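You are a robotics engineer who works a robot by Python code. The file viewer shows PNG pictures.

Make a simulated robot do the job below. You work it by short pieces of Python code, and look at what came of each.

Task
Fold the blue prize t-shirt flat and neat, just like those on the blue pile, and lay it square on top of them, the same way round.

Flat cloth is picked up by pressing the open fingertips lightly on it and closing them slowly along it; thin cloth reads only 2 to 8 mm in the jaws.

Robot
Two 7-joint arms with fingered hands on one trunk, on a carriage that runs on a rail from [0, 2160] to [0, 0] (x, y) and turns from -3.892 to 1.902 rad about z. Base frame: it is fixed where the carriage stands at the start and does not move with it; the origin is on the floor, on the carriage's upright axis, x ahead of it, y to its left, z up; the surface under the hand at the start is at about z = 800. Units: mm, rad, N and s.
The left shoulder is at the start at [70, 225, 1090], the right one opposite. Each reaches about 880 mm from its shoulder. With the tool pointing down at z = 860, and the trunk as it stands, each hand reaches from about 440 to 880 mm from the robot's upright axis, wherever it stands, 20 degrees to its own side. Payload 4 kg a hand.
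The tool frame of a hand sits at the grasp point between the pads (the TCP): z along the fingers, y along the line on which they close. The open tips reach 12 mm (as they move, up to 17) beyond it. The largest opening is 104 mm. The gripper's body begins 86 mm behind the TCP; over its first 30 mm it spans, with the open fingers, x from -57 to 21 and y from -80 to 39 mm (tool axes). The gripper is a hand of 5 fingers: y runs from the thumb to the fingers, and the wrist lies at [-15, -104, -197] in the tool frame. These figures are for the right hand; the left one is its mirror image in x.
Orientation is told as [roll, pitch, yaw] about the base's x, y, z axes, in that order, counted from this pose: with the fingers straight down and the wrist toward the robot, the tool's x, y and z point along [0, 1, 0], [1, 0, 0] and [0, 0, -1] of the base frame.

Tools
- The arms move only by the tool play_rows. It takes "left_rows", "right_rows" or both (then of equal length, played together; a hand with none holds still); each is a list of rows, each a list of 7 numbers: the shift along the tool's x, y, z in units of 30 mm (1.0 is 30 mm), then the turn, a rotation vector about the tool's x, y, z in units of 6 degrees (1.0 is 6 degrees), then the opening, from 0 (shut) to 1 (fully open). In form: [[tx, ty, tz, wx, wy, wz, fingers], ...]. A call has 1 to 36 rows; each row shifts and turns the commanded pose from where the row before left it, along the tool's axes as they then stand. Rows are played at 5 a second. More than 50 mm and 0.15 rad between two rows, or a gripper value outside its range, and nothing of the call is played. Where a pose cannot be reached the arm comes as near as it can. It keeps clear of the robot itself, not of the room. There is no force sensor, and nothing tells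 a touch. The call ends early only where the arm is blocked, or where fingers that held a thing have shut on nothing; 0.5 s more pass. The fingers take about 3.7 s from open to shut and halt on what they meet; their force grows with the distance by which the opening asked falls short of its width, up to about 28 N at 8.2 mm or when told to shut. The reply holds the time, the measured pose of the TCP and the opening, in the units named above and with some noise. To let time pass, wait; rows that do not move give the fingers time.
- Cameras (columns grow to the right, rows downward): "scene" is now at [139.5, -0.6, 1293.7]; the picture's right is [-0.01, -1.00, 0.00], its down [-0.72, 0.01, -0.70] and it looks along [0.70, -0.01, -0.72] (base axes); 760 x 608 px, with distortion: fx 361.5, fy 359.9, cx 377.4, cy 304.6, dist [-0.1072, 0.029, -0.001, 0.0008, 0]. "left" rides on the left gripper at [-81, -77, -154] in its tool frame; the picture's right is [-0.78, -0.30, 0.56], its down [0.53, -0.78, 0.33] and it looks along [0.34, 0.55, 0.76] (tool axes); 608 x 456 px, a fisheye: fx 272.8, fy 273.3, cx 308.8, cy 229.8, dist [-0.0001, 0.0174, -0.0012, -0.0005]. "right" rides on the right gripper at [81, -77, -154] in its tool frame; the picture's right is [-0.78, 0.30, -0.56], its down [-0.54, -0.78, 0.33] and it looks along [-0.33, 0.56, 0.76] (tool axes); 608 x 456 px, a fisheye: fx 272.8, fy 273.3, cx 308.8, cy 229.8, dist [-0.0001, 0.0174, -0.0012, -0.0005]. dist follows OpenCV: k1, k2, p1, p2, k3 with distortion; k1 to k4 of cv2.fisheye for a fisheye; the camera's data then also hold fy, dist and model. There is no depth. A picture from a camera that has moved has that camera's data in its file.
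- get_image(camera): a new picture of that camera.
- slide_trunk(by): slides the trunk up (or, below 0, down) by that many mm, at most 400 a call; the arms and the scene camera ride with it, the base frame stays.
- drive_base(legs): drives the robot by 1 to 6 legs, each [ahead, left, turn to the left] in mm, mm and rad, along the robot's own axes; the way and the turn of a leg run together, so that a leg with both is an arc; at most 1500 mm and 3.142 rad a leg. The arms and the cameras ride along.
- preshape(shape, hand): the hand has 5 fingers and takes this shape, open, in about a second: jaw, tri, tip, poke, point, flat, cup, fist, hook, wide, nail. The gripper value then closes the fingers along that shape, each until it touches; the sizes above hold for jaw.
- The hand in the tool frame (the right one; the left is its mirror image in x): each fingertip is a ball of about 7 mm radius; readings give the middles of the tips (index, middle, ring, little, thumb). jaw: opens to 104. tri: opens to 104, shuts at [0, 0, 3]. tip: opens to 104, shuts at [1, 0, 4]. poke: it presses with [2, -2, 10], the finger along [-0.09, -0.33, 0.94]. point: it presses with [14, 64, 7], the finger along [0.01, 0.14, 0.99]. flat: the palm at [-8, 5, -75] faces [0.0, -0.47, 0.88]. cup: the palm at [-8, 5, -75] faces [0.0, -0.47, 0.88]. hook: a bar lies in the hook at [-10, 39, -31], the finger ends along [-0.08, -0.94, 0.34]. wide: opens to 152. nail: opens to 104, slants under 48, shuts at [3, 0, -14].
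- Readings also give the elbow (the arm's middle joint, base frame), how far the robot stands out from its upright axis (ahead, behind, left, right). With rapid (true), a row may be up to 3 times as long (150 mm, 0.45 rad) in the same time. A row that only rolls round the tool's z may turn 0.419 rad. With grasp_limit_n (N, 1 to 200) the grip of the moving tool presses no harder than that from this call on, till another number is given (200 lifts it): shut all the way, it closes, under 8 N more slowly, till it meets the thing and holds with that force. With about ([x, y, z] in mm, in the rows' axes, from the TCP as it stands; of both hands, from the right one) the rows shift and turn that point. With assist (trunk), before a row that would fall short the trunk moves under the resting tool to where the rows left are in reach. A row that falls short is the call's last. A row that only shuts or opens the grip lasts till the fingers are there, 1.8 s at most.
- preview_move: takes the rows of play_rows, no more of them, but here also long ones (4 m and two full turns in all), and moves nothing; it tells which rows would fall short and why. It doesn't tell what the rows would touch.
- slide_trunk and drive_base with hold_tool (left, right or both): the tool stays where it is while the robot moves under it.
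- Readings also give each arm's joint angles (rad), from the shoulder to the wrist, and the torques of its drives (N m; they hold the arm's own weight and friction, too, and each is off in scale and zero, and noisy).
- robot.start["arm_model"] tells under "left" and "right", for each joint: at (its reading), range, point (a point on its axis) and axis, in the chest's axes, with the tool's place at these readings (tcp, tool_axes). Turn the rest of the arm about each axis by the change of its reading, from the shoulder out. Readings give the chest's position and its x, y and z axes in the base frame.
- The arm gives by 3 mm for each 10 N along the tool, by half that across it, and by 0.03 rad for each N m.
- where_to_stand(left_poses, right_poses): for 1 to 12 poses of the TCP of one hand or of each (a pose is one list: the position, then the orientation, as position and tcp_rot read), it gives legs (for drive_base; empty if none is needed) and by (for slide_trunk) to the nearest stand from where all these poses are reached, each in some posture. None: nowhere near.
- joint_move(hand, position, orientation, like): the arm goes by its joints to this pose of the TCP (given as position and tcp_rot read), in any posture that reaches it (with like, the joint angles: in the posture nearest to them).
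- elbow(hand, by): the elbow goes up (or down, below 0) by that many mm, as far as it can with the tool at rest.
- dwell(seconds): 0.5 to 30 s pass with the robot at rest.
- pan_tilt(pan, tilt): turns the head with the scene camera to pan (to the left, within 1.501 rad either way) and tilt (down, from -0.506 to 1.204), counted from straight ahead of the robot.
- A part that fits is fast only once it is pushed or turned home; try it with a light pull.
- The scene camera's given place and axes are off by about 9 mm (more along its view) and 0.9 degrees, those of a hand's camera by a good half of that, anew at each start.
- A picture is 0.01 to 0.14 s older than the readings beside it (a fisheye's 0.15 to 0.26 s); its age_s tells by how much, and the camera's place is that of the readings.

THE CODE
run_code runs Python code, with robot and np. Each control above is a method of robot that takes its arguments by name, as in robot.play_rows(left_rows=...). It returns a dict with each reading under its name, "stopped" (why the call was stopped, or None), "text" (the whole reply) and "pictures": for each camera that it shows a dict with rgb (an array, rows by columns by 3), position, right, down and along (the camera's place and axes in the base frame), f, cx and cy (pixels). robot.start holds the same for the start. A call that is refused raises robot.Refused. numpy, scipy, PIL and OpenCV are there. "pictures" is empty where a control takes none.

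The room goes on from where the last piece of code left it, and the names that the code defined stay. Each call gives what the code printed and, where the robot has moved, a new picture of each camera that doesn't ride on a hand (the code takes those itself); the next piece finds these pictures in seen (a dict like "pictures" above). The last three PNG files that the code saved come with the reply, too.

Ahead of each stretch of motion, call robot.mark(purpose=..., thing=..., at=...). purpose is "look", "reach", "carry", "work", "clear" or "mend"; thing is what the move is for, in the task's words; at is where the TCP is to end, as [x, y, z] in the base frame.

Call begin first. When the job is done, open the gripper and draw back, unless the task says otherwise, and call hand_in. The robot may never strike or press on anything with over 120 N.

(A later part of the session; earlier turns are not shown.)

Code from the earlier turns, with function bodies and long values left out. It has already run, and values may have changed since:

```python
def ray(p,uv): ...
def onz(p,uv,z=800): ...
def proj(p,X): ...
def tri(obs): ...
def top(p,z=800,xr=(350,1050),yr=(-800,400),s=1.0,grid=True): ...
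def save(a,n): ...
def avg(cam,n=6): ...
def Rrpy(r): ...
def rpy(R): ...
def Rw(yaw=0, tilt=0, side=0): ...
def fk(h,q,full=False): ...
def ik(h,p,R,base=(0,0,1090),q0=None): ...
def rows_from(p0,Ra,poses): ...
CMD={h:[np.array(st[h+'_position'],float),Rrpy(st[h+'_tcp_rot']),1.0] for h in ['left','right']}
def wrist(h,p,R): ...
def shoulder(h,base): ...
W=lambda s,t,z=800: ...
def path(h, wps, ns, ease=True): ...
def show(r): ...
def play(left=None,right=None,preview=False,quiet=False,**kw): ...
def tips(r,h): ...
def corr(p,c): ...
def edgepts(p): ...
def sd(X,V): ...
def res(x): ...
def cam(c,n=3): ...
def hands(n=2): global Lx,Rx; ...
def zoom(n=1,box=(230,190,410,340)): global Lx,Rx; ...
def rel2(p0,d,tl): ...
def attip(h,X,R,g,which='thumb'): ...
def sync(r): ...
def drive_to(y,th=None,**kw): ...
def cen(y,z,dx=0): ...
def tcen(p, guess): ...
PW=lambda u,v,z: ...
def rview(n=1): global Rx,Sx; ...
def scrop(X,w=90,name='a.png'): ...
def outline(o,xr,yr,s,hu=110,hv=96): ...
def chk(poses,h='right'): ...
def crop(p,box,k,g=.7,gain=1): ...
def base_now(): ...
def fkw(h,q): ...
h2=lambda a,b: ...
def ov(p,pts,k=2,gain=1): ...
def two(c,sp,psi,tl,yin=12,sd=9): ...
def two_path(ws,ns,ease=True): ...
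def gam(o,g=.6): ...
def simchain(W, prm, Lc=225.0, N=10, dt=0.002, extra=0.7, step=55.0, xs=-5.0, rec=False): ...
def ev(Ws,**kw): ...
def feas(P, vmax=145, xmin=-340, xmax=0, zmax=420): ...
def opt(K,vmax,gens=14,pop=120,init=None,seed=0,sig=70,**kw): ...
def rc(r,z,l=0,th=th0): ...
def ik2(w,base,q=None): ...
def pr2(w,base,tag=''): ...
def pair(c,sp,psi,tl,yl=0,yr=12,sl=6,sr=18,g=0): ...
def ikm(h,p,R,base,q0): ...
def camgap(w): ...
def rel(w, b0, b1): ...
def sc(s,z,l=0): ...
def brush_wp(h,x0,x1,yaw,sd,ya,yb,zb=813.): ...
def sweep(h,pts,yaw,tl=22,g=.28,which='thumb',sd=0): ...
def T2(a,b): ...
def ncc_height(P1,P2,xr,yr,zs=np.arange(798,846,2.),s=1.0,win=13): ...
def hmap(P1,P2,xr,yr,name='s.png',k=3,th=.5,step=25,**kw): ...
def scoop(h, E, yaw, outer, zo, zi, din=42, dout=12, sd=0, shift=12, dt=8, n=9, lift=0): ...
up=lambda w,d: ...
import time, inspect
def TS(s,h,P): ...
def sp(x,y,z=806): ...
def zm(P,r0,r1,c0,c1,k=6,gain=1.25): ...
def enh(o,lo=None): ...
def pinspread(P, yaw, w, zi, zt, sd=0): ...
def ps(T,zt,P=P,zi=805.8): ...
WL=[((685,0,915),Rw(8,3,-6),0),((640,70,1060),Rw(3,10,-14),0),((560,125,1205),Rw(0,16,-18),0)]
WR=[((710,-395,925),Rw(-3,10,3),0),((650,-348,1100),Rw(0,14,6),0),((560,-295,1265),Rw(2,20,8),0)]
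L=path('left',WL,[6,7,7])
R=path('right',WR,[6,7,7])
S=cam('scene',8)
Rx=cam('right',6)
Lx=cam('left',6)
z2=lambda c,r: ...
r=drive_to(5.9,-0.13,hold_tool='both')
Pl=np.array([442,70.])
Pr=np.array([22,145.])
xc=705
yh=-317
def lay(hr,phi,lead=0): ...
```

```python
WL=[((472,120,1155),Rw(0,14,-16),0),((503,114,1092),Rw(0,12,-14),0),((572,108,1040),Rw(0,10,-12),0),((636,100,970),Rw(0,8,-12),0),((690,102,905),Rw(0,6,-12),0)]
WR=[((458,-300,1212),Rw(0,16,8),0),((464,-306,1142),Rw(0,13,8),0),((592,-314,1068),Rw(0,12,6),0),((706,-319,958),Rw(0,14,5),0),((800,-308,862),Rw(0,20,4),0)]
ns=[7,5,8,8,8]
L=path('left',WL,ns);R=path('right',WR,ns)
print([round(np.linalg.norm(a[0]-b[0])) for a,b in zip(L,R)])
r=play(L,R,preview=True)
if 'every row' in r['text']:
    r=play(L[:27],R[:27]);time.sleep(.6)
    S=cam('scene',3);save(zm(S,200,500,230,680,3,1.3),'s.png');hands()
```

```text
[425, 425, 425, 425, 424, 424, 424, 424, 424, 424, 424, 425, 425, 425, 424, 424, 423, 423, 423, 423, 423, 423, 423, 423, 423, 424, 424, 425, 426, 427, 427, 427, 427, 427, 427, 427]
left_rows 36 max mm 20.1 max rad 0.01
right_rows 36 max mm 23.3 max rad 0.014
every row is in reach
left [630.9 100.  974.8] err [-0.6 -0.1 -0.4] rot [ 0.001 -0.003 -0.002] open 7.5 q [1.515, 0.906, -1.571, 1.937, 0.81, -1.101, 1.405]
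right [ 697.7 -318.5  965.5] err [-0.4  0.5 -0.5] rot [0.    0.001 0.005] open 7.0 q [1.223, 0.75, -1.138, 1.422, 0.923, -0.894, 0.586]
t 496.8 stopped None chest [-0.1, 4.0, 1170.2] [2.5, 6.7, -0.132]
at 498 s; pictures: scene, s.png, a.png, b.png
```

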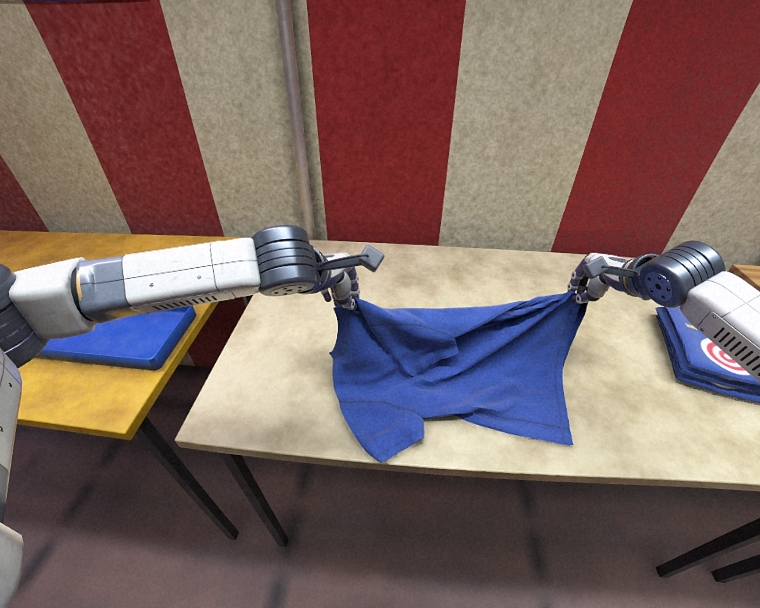

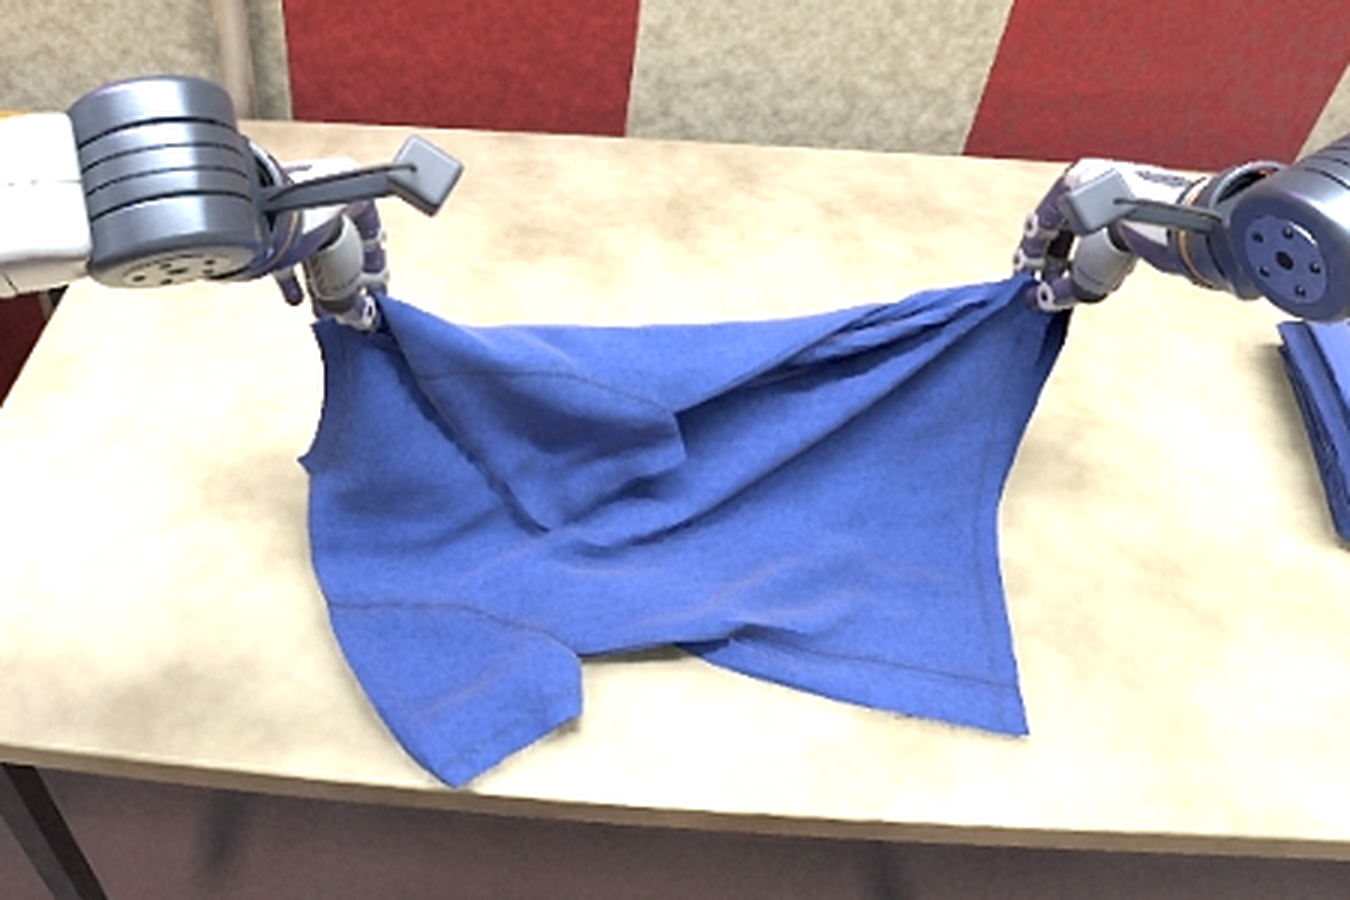

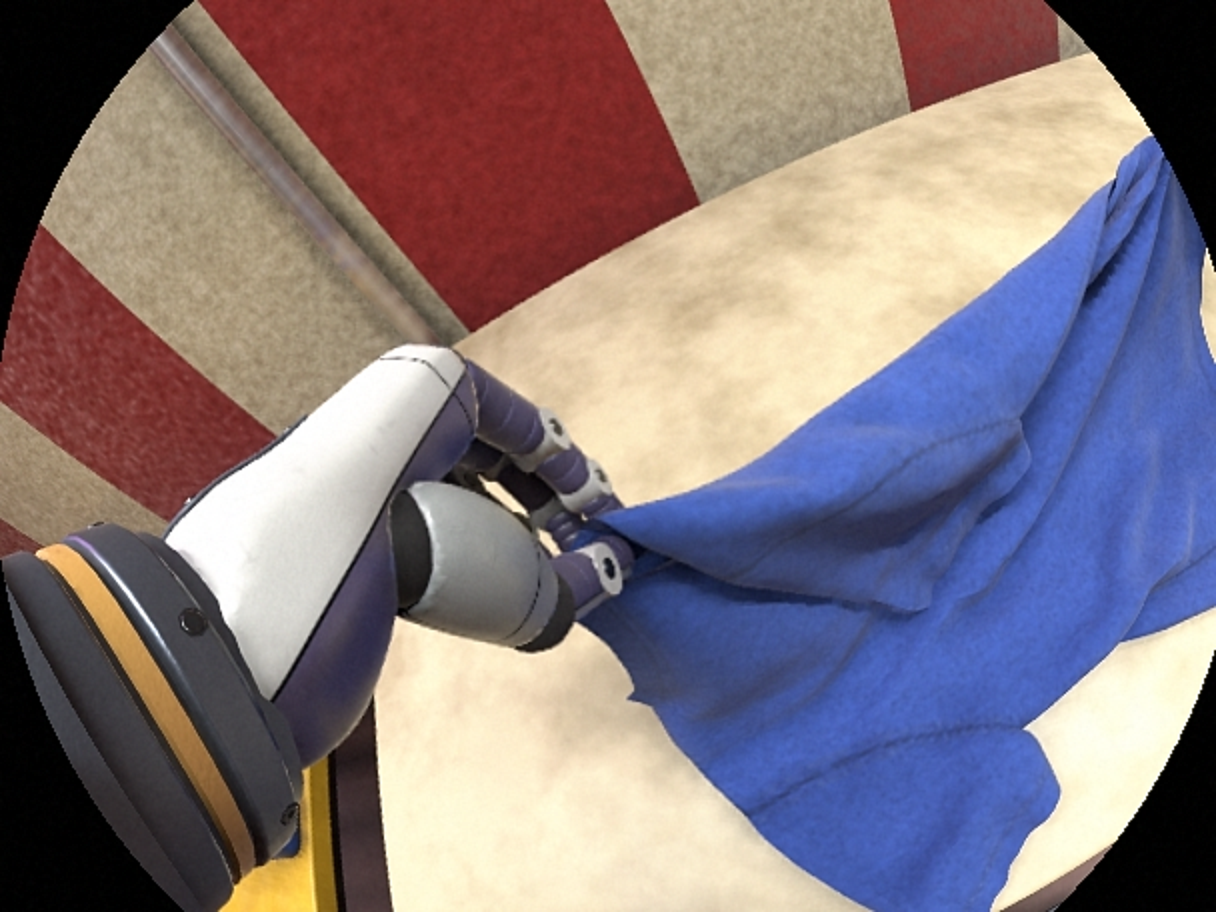

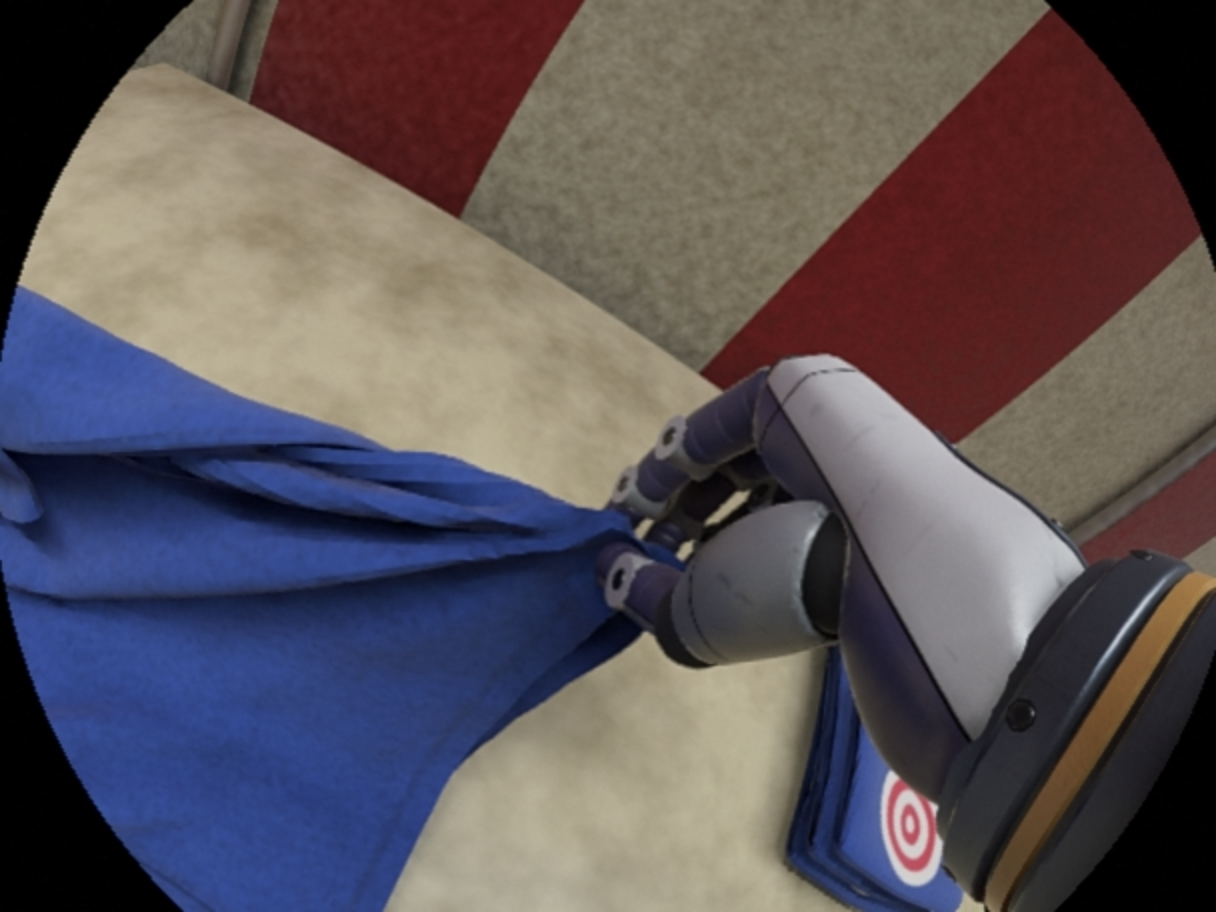

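```python
WL=[((638,109,972),Rw(0,8,-12),0),((695,112,908),Rw(0,6,-12),0)]
WR=[((712,-319,958),Rw(0,14,5),0),((803,-307,866),Rw(0,20,4),0)]
L=path('left',WL,[4,9]);R=path('right',WR,[4,9])
print([round(np.linalg.norm(a[0]-b[0])) for a,b in zip(L,R)])
r=play(L,R,preview=True)
if 'every row' in r['text']:
    r=play(L,R);time.sleep(.6)
    S=cam('scene',4);save(top(S,806,(400,900),(-400,220),2.3),'s.png');hands()
```

```text
[426, 429, 432, 434, 435, 436, 436, 437, 436, 436, 435, 435, 435]
left_rows 13 max mm 14.7 max rad 0.004
right_rows 13 max mm 21.5 max rad 0.013
every row is in reach
left [694.2 112.4 907.8] err [-0.8  0.4 -0.2] rot [-0.002 -0.003 -0.003] open 7.5 q [1.426, 0.812, -1.616, 1.634, 0.827, -0.895, 1.288]
right [ 802.7 -306.9  866.1] err [-0.3  0.1  0.1] rot [-0.004 -0.002 -0.003] open 7.0 q [1.173, 0.391, -1.161, 0.775, 0.899, -0.496, 0.361]
t 501.4 stopped None chest [0.0, 4.1, 1169.7] [2.5, 6.7, -0.132]
at 502 s; pictures: scene, s.png, a.png, b.png
```

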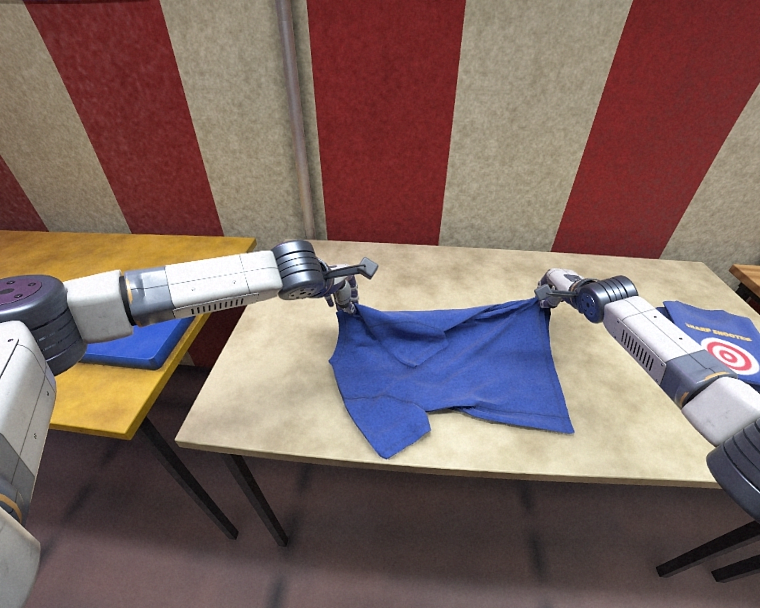

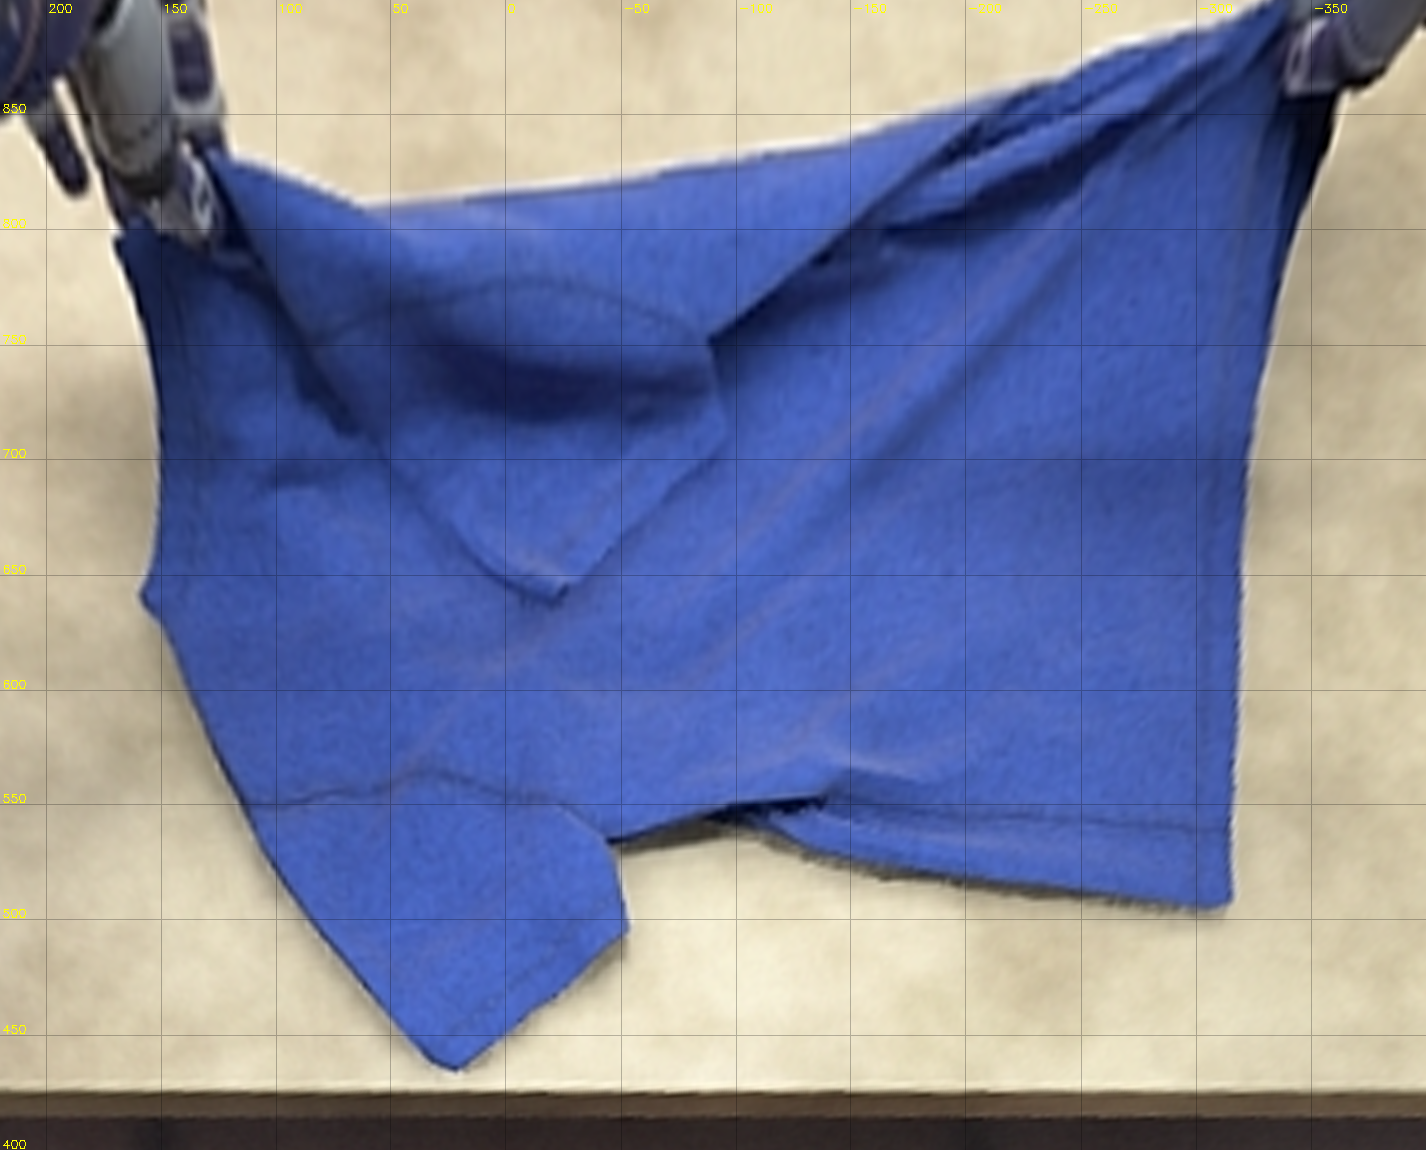

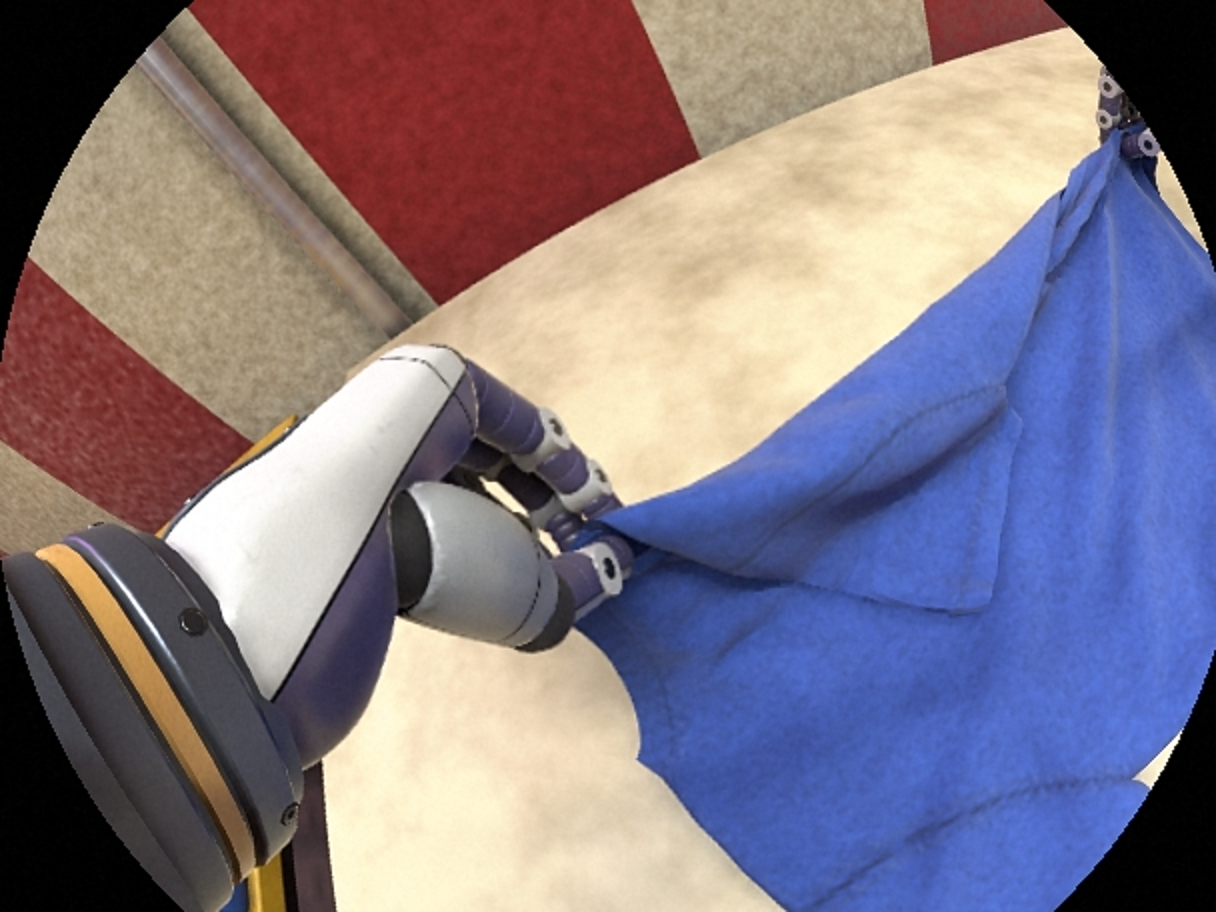

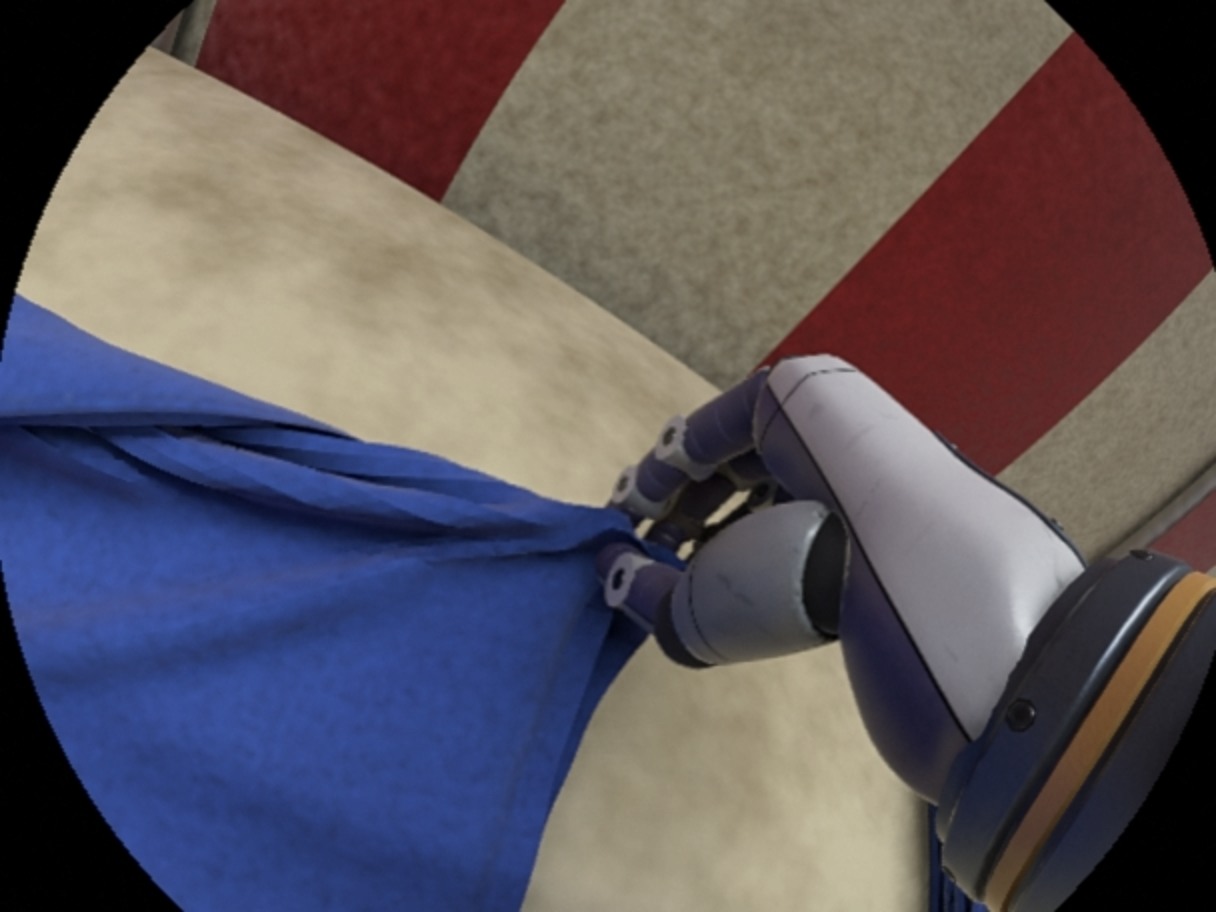

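```python
WL=[((738,118,866),Rw(0,6,-10),0),((765,122,838),Rw(0,6,-8),0),((768,123,826),Rw(0,6,-6),0)]
WR=[((810,-302,848),Rw(0,20,3),0),((785,-300,846),Rw(0,16,2),0),((752,-299,828),Rw(0,12,0),0)]
L=path('left',WL,[5,4,5]);R=path('right',WR,[5,4,5])
print([round(np.linalg.norm(a[0]-b[0])) for a,b in zip(L,R)])
r=play(L,R,preview=True)
if 'every row' in r['text']:
    robot.mark(purpose='work',thing='far side of the blue prize t-shirt (first side fold)',at=[752,-299,828])
    r=play(L,R);time.sleep(.6)
    S=cam('scene',4);save(top(S,808,(400,900),(-400,220),2.3),'s.png');hands(3)
```

```text
[434, 432, 430, 428, 427, 425, 424, 423, 422, 422, 422, 422, 422, 422]
left_rows 14 max mm 13.9 max rad 0.01
right_rows 14 max mm 9.2 max rad 0.02
every row is in reach
left [766.9 123.  825.7] err [-1.1 -0.  -0.3] rot [-0.001  0.004 -0.004] open 7.5 q [1.34, 0.59, -1.674, 1.178, 0.848, -0.735, 1.126]
right [ 750.9 -298.9  827.8] err [-1.1  0.1 -0.2] rot [0.002 0.003 0.004] open 7.0 q [1.126, 0.476, -1.227, 0.991, 0.77, -0.677, 0.546]
t 505.0 stopped None chest [0.0, 4.2, 1169.9] [2.5, 6.7, -0.132]
at 508 s; pictures: scene, s.png, a.png, b.png
```

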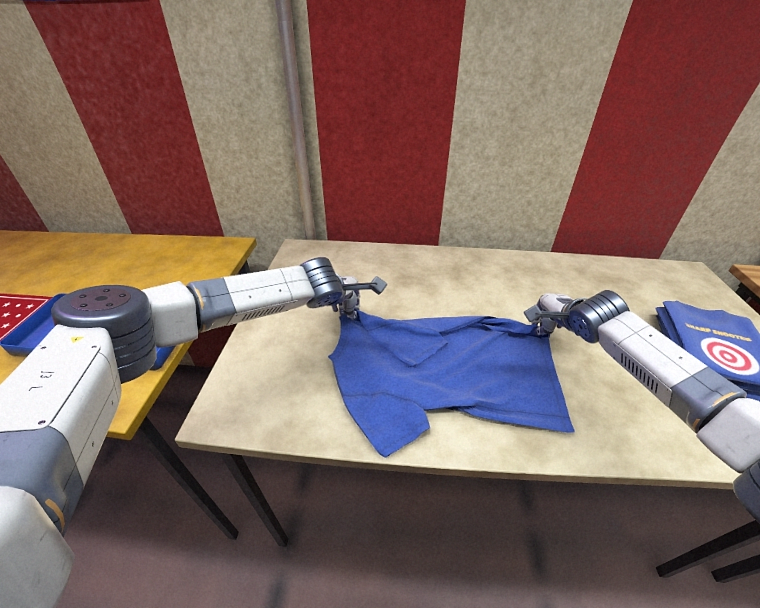

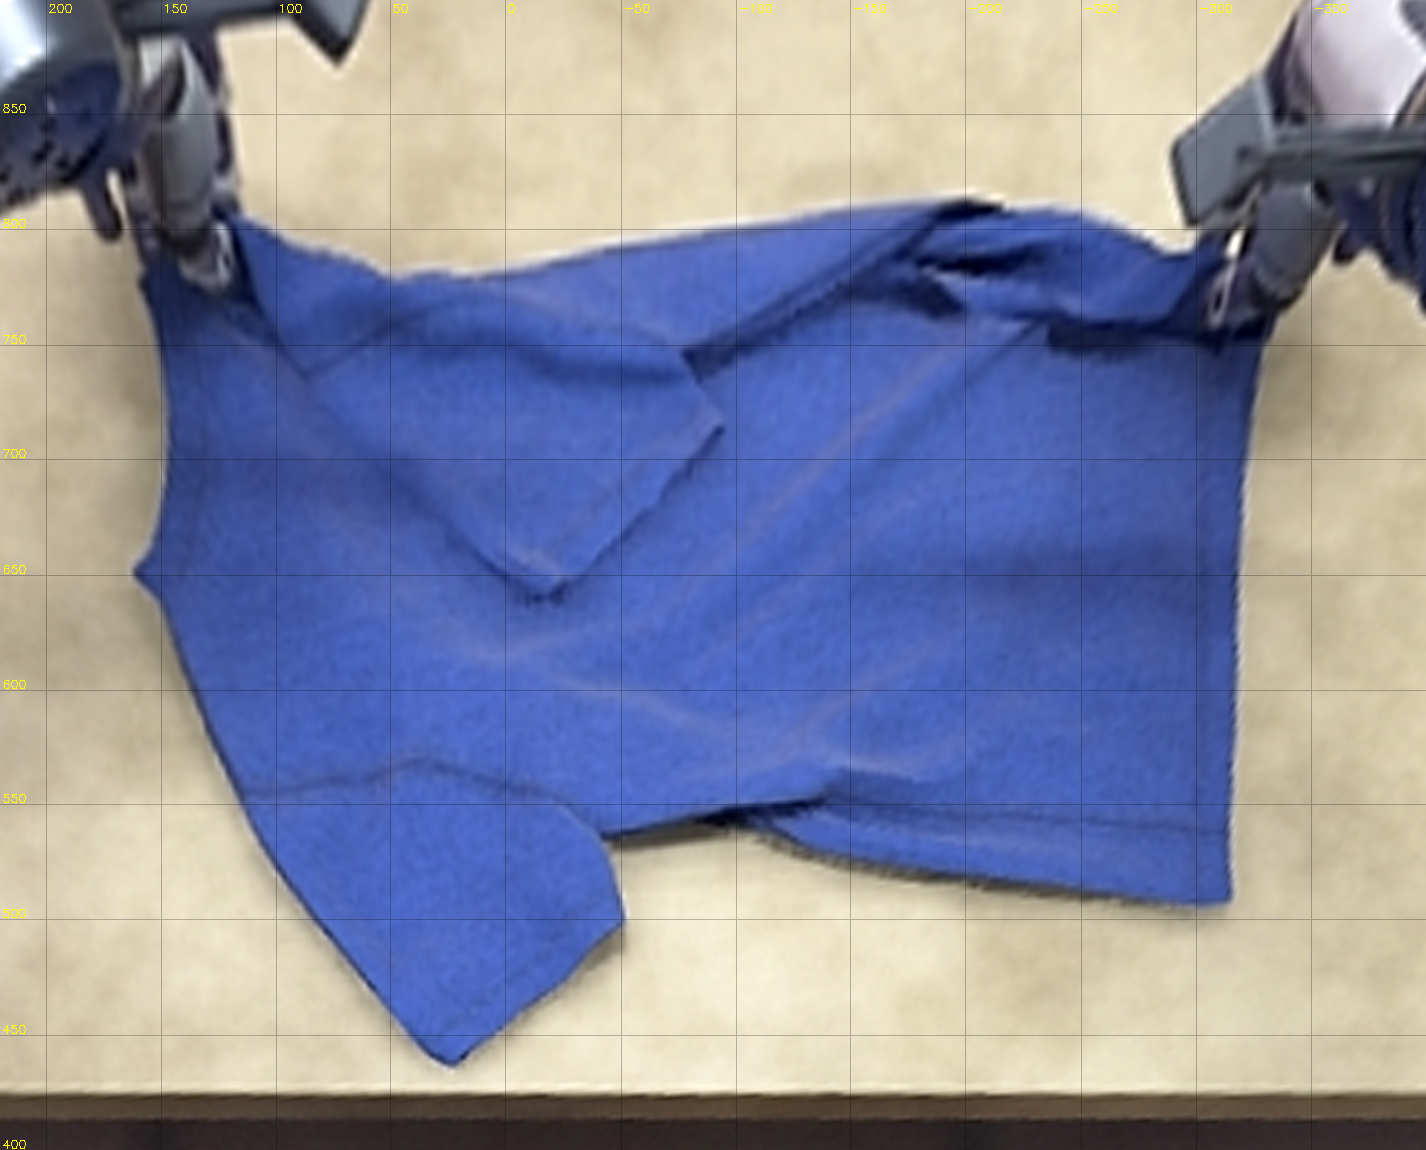

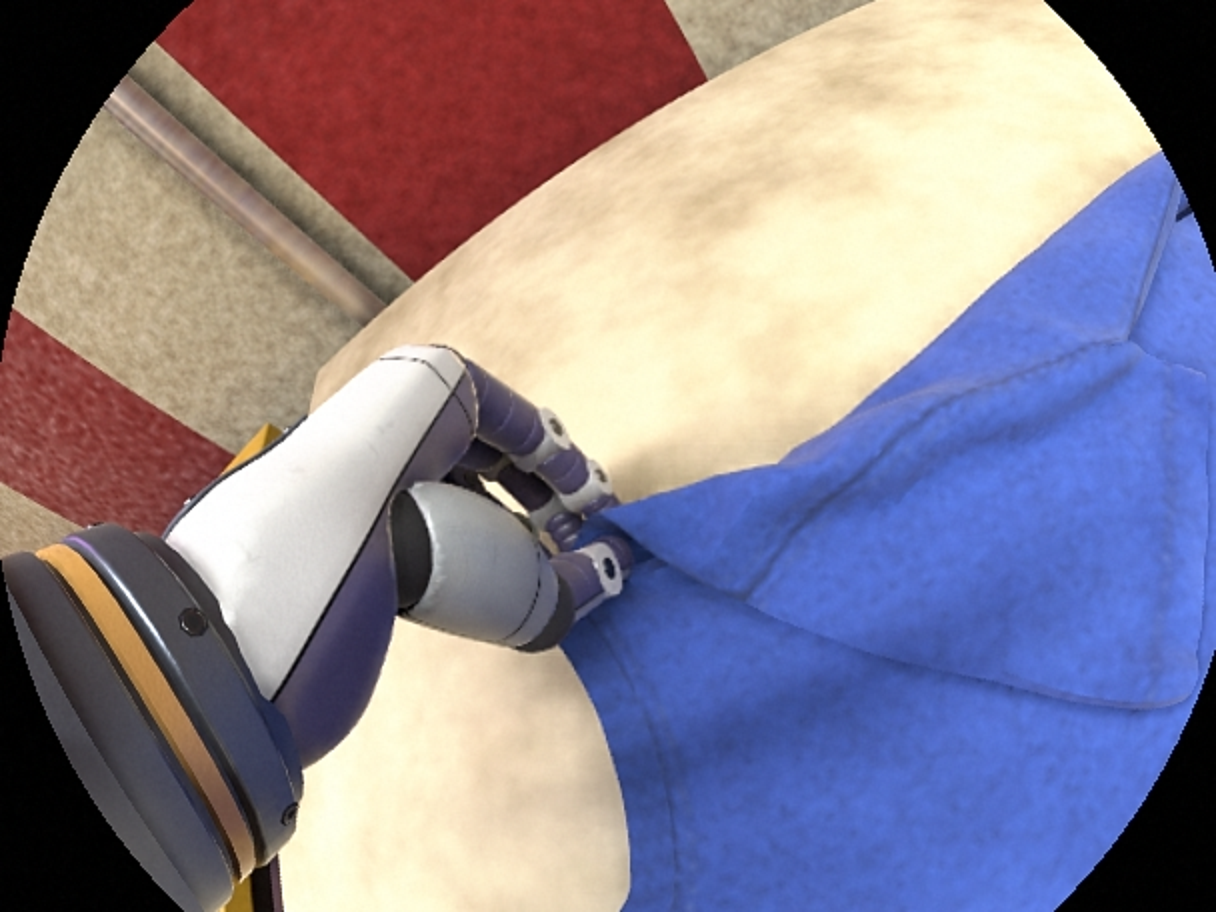

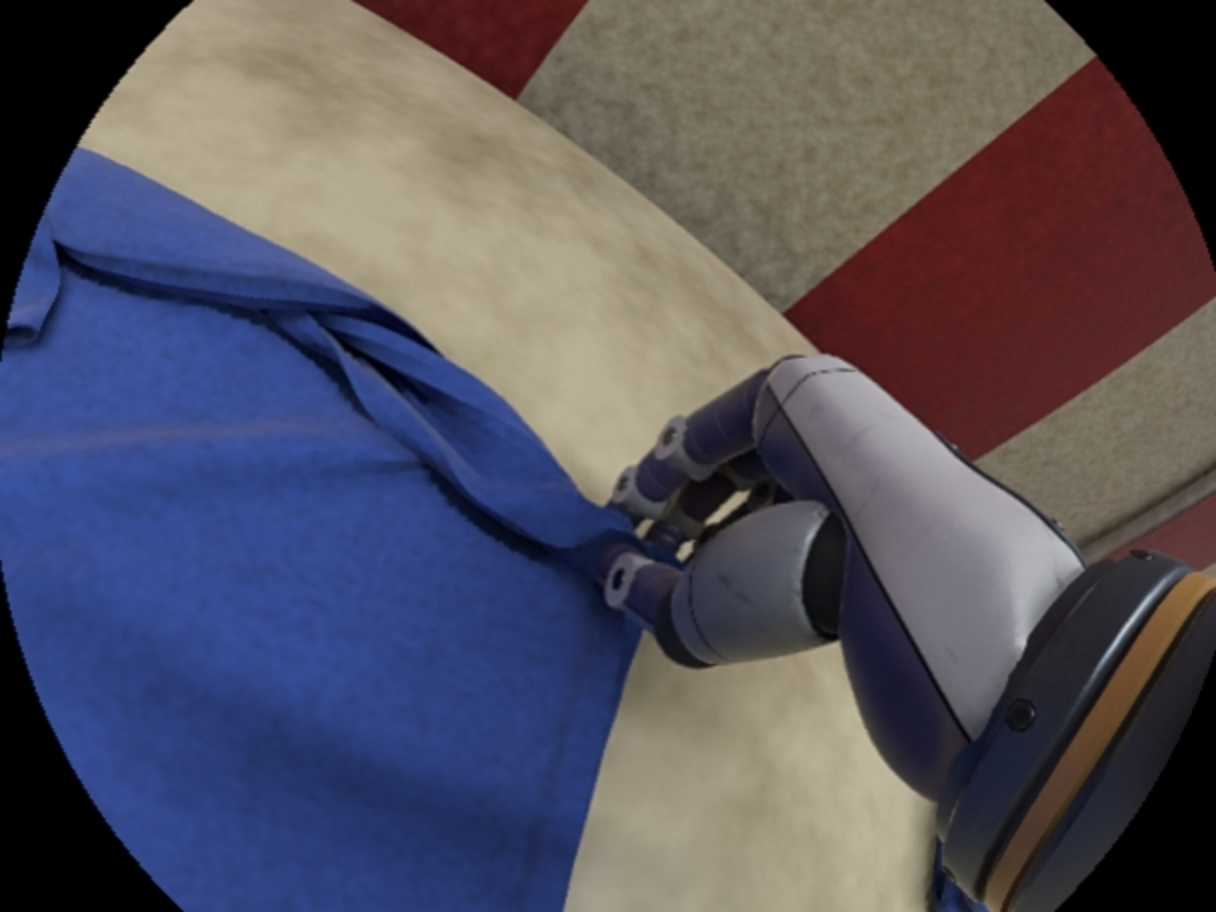

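```python
S=cam('scene',8);Lx=cam('left',6);Rx=cam('right',6)
Z,C=hmap(Lx,S,(600,830),(-130,160),name='a.png',k=5,step=14,th=.4)
Z,C=hmap(Rx,S,(640,840),(-330,-50),name='b.png',k=5,step=14,th=.4)
def sp(x,y,z=808): return (proj(S,np.array([[x,y,z]],float))[0]*2)
print('cuff top',TS(sp(644,-23),(1192,698),Lx),'cuff low',TS(sp(714,-95),(1205,375),Lx),TS(sp(714,-95),(35,340),Rx),'armpit',TS(sp(748,-77),(1130,338),Lx),TS(sp(748,-77),(55,238),Rx),T2((1130,338),(55,238)),T2((1205,375),(38,338)))
save(zm(S,290,470,310,590,5,1.2),'s.png')
```

```text
cuff top (array([635., -20., 817.]), 2.6) cuff low (array([708., -94., 814.]), 0.4) (array([709., -95., 811.]), 1.6) armpit (array([732., -74., 822.]), 0.8) (array([734., -75., 822.]), 0.2) (array([733. , -74.4, 821.7]), 1.0) (array([708.4, -96.3, 810.8]), 0.3)
at 513 s; pictures: a.png, b.png, s.png
```

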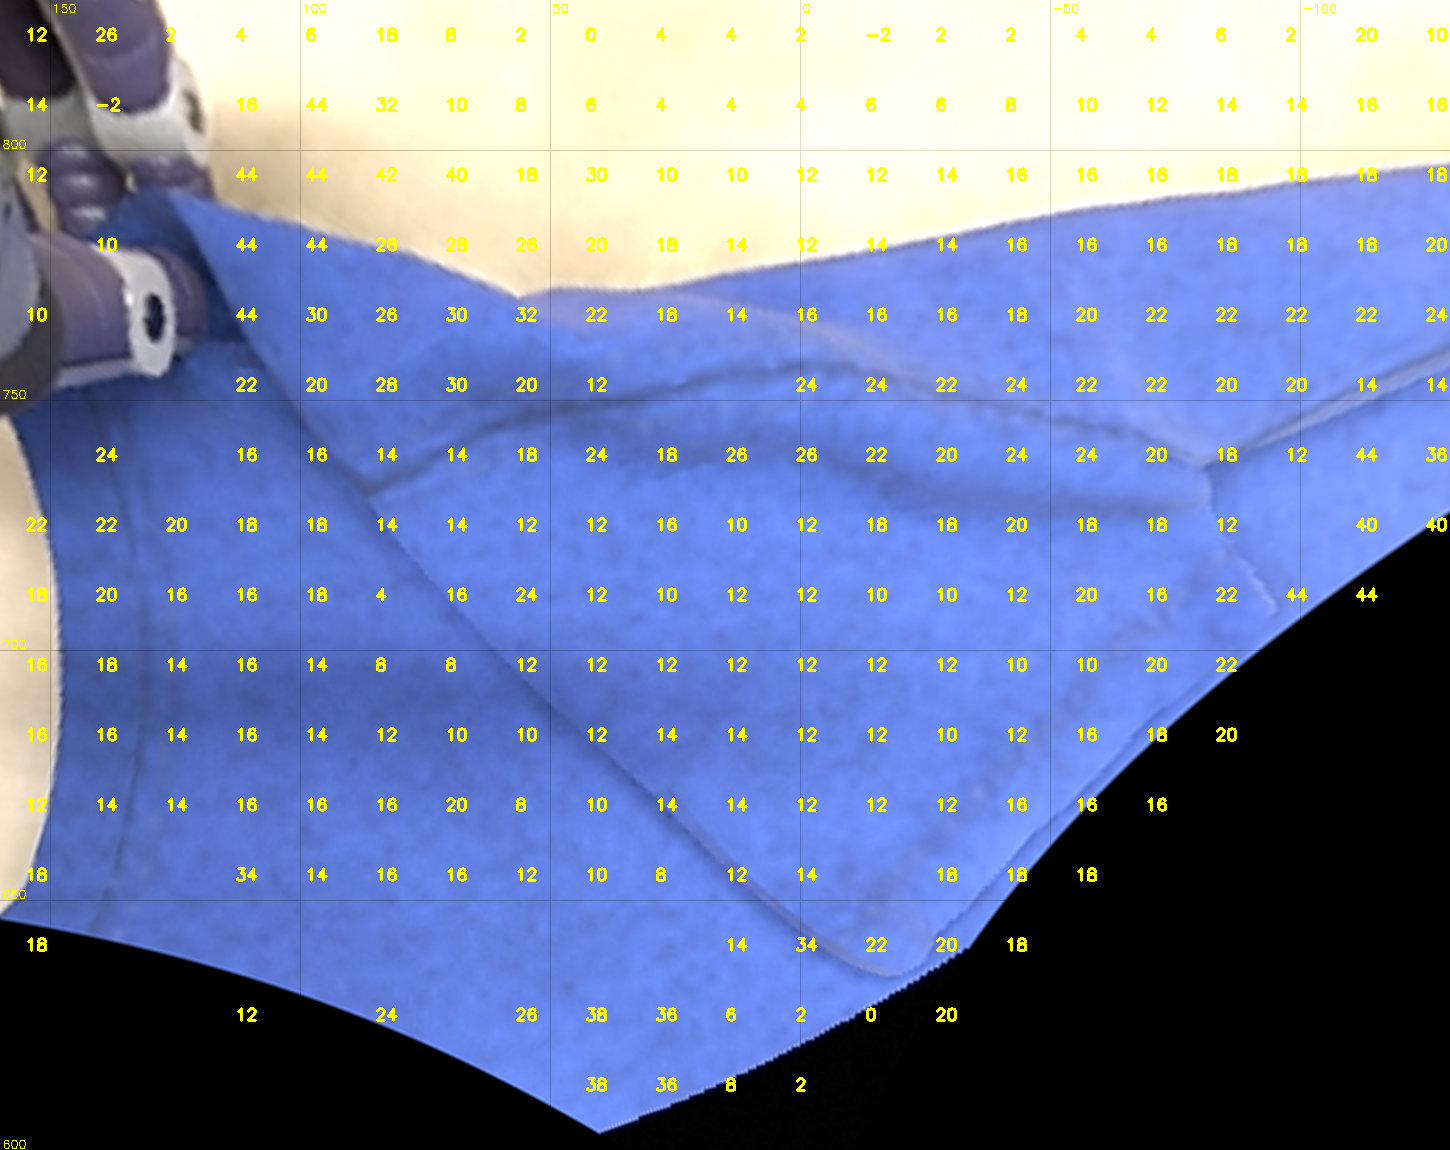

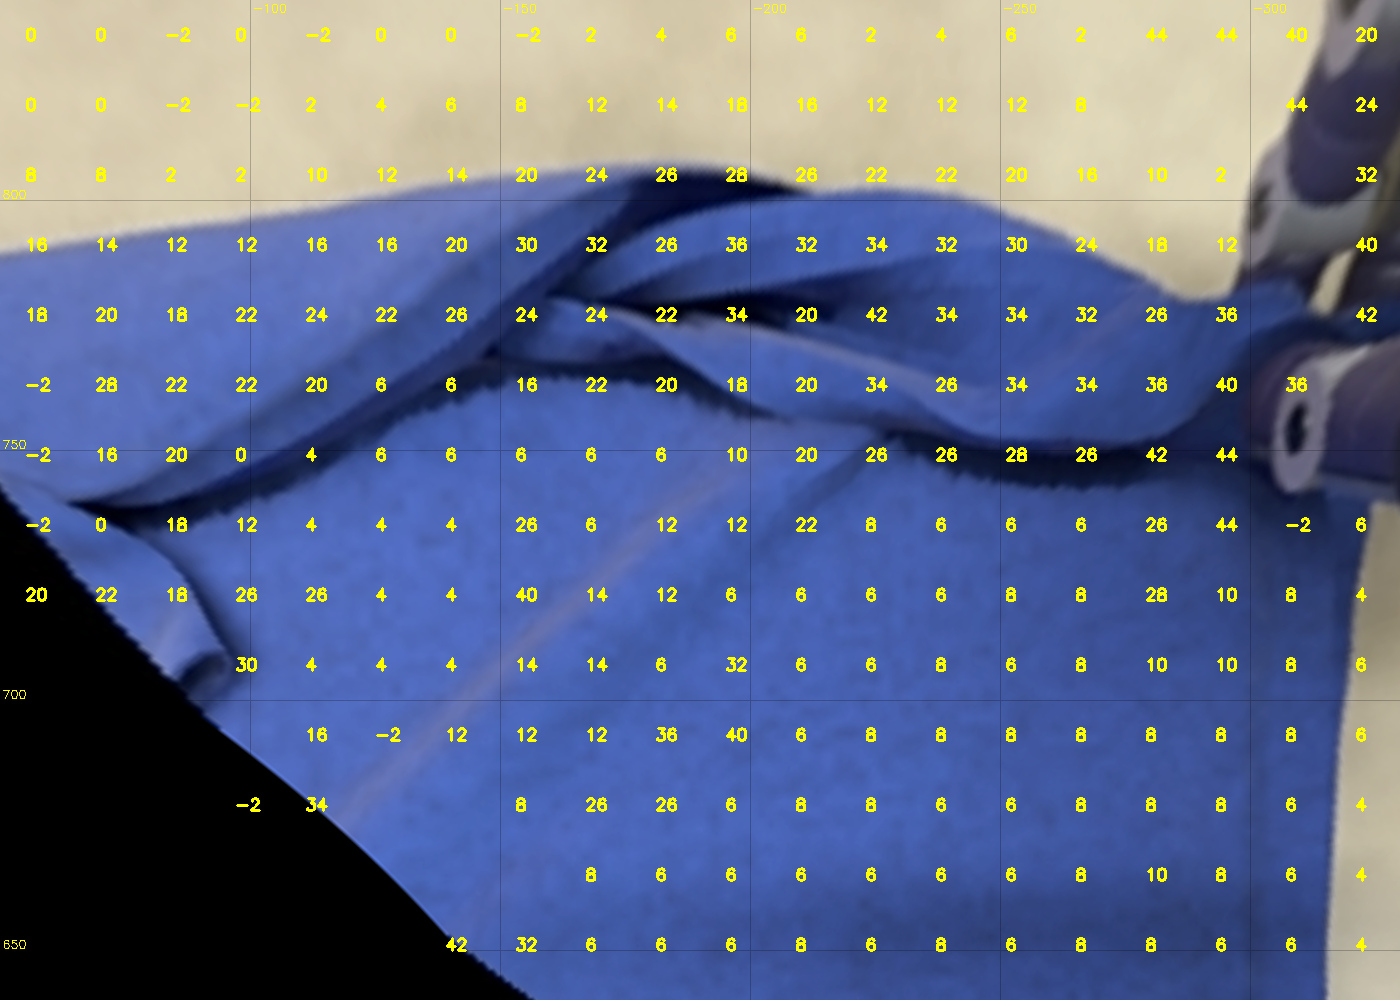

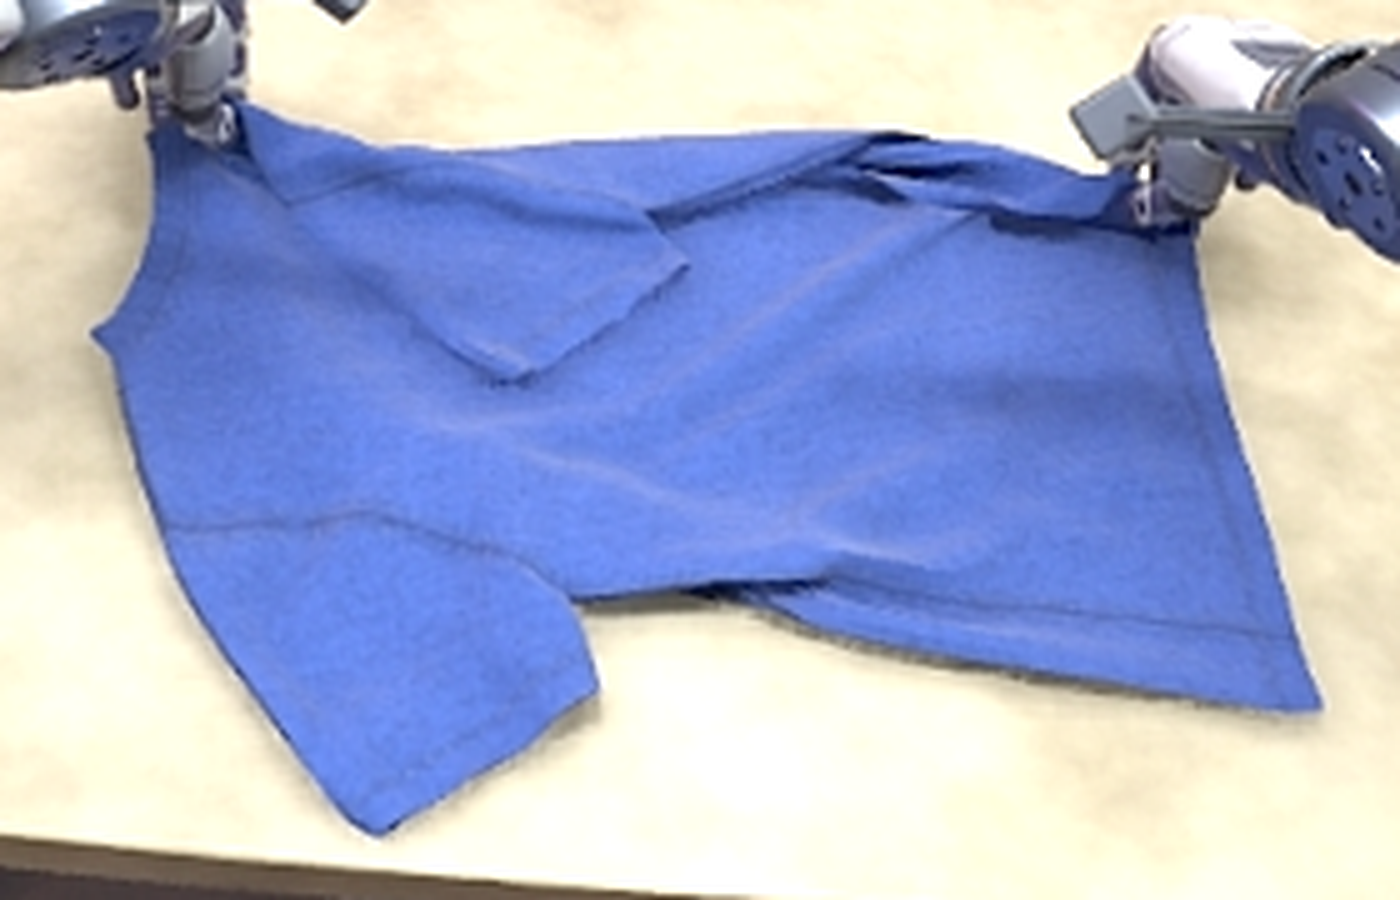

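```python
l0=CMD['left'][0]
robot.mark(purpose='reach',thing='far cuff of the blue prize t-shirt',at=[655,-22,862])
L=path('left',[(l0+[4,2,-4],Rw(0,4,-6),.0),(l0+[6,3,-4],Rw(0,3,-6),.22),(l0+[4,10,40],Rw(3,3,-3),.3),((700,50,880),Rw(20,3,0),.32),((657,-22,862),Rw(36,4,0),.32)],[2,4,3,5,5])
print(chk(L,'left'),min(camgap((l,CMD['right'])) for l in L))
r=play(left=L);time.sleep(.5)
S=cam('scene',6);save(top(S,808,(400,900),(-400,220),2.3),'s.png');hands(4)
Z,C=hmap(Lx,Rx,(590,740),(-130,50),name='b.png',k=7,step=10,th=.4)
```

```text
every row is in reach 92.89203740267709
left [656.4 -22.1 861.8] err [-0.6 -0.1 -0.2] rot [-0.001  0.004 -0.   ] open 33.9 q [1.407, 0.171, -1.686, 1.269, 0.784, -1.627, 1.922]
right [ 751.  -299.2  827.9] err [-1.  -0.2 -0.1] rot [0.002 0.003 0.004] open 7.0 q [1.127, 0.476, -1.227, 0.991, 0.771, -0.679, 0.546]
t 517.1 stopped None chest [-0.1, 3.9, 1169.7] [2.5, 6.7, -0.132]
at 517 s; pictures: scene, s.png, a.png, b.png
```

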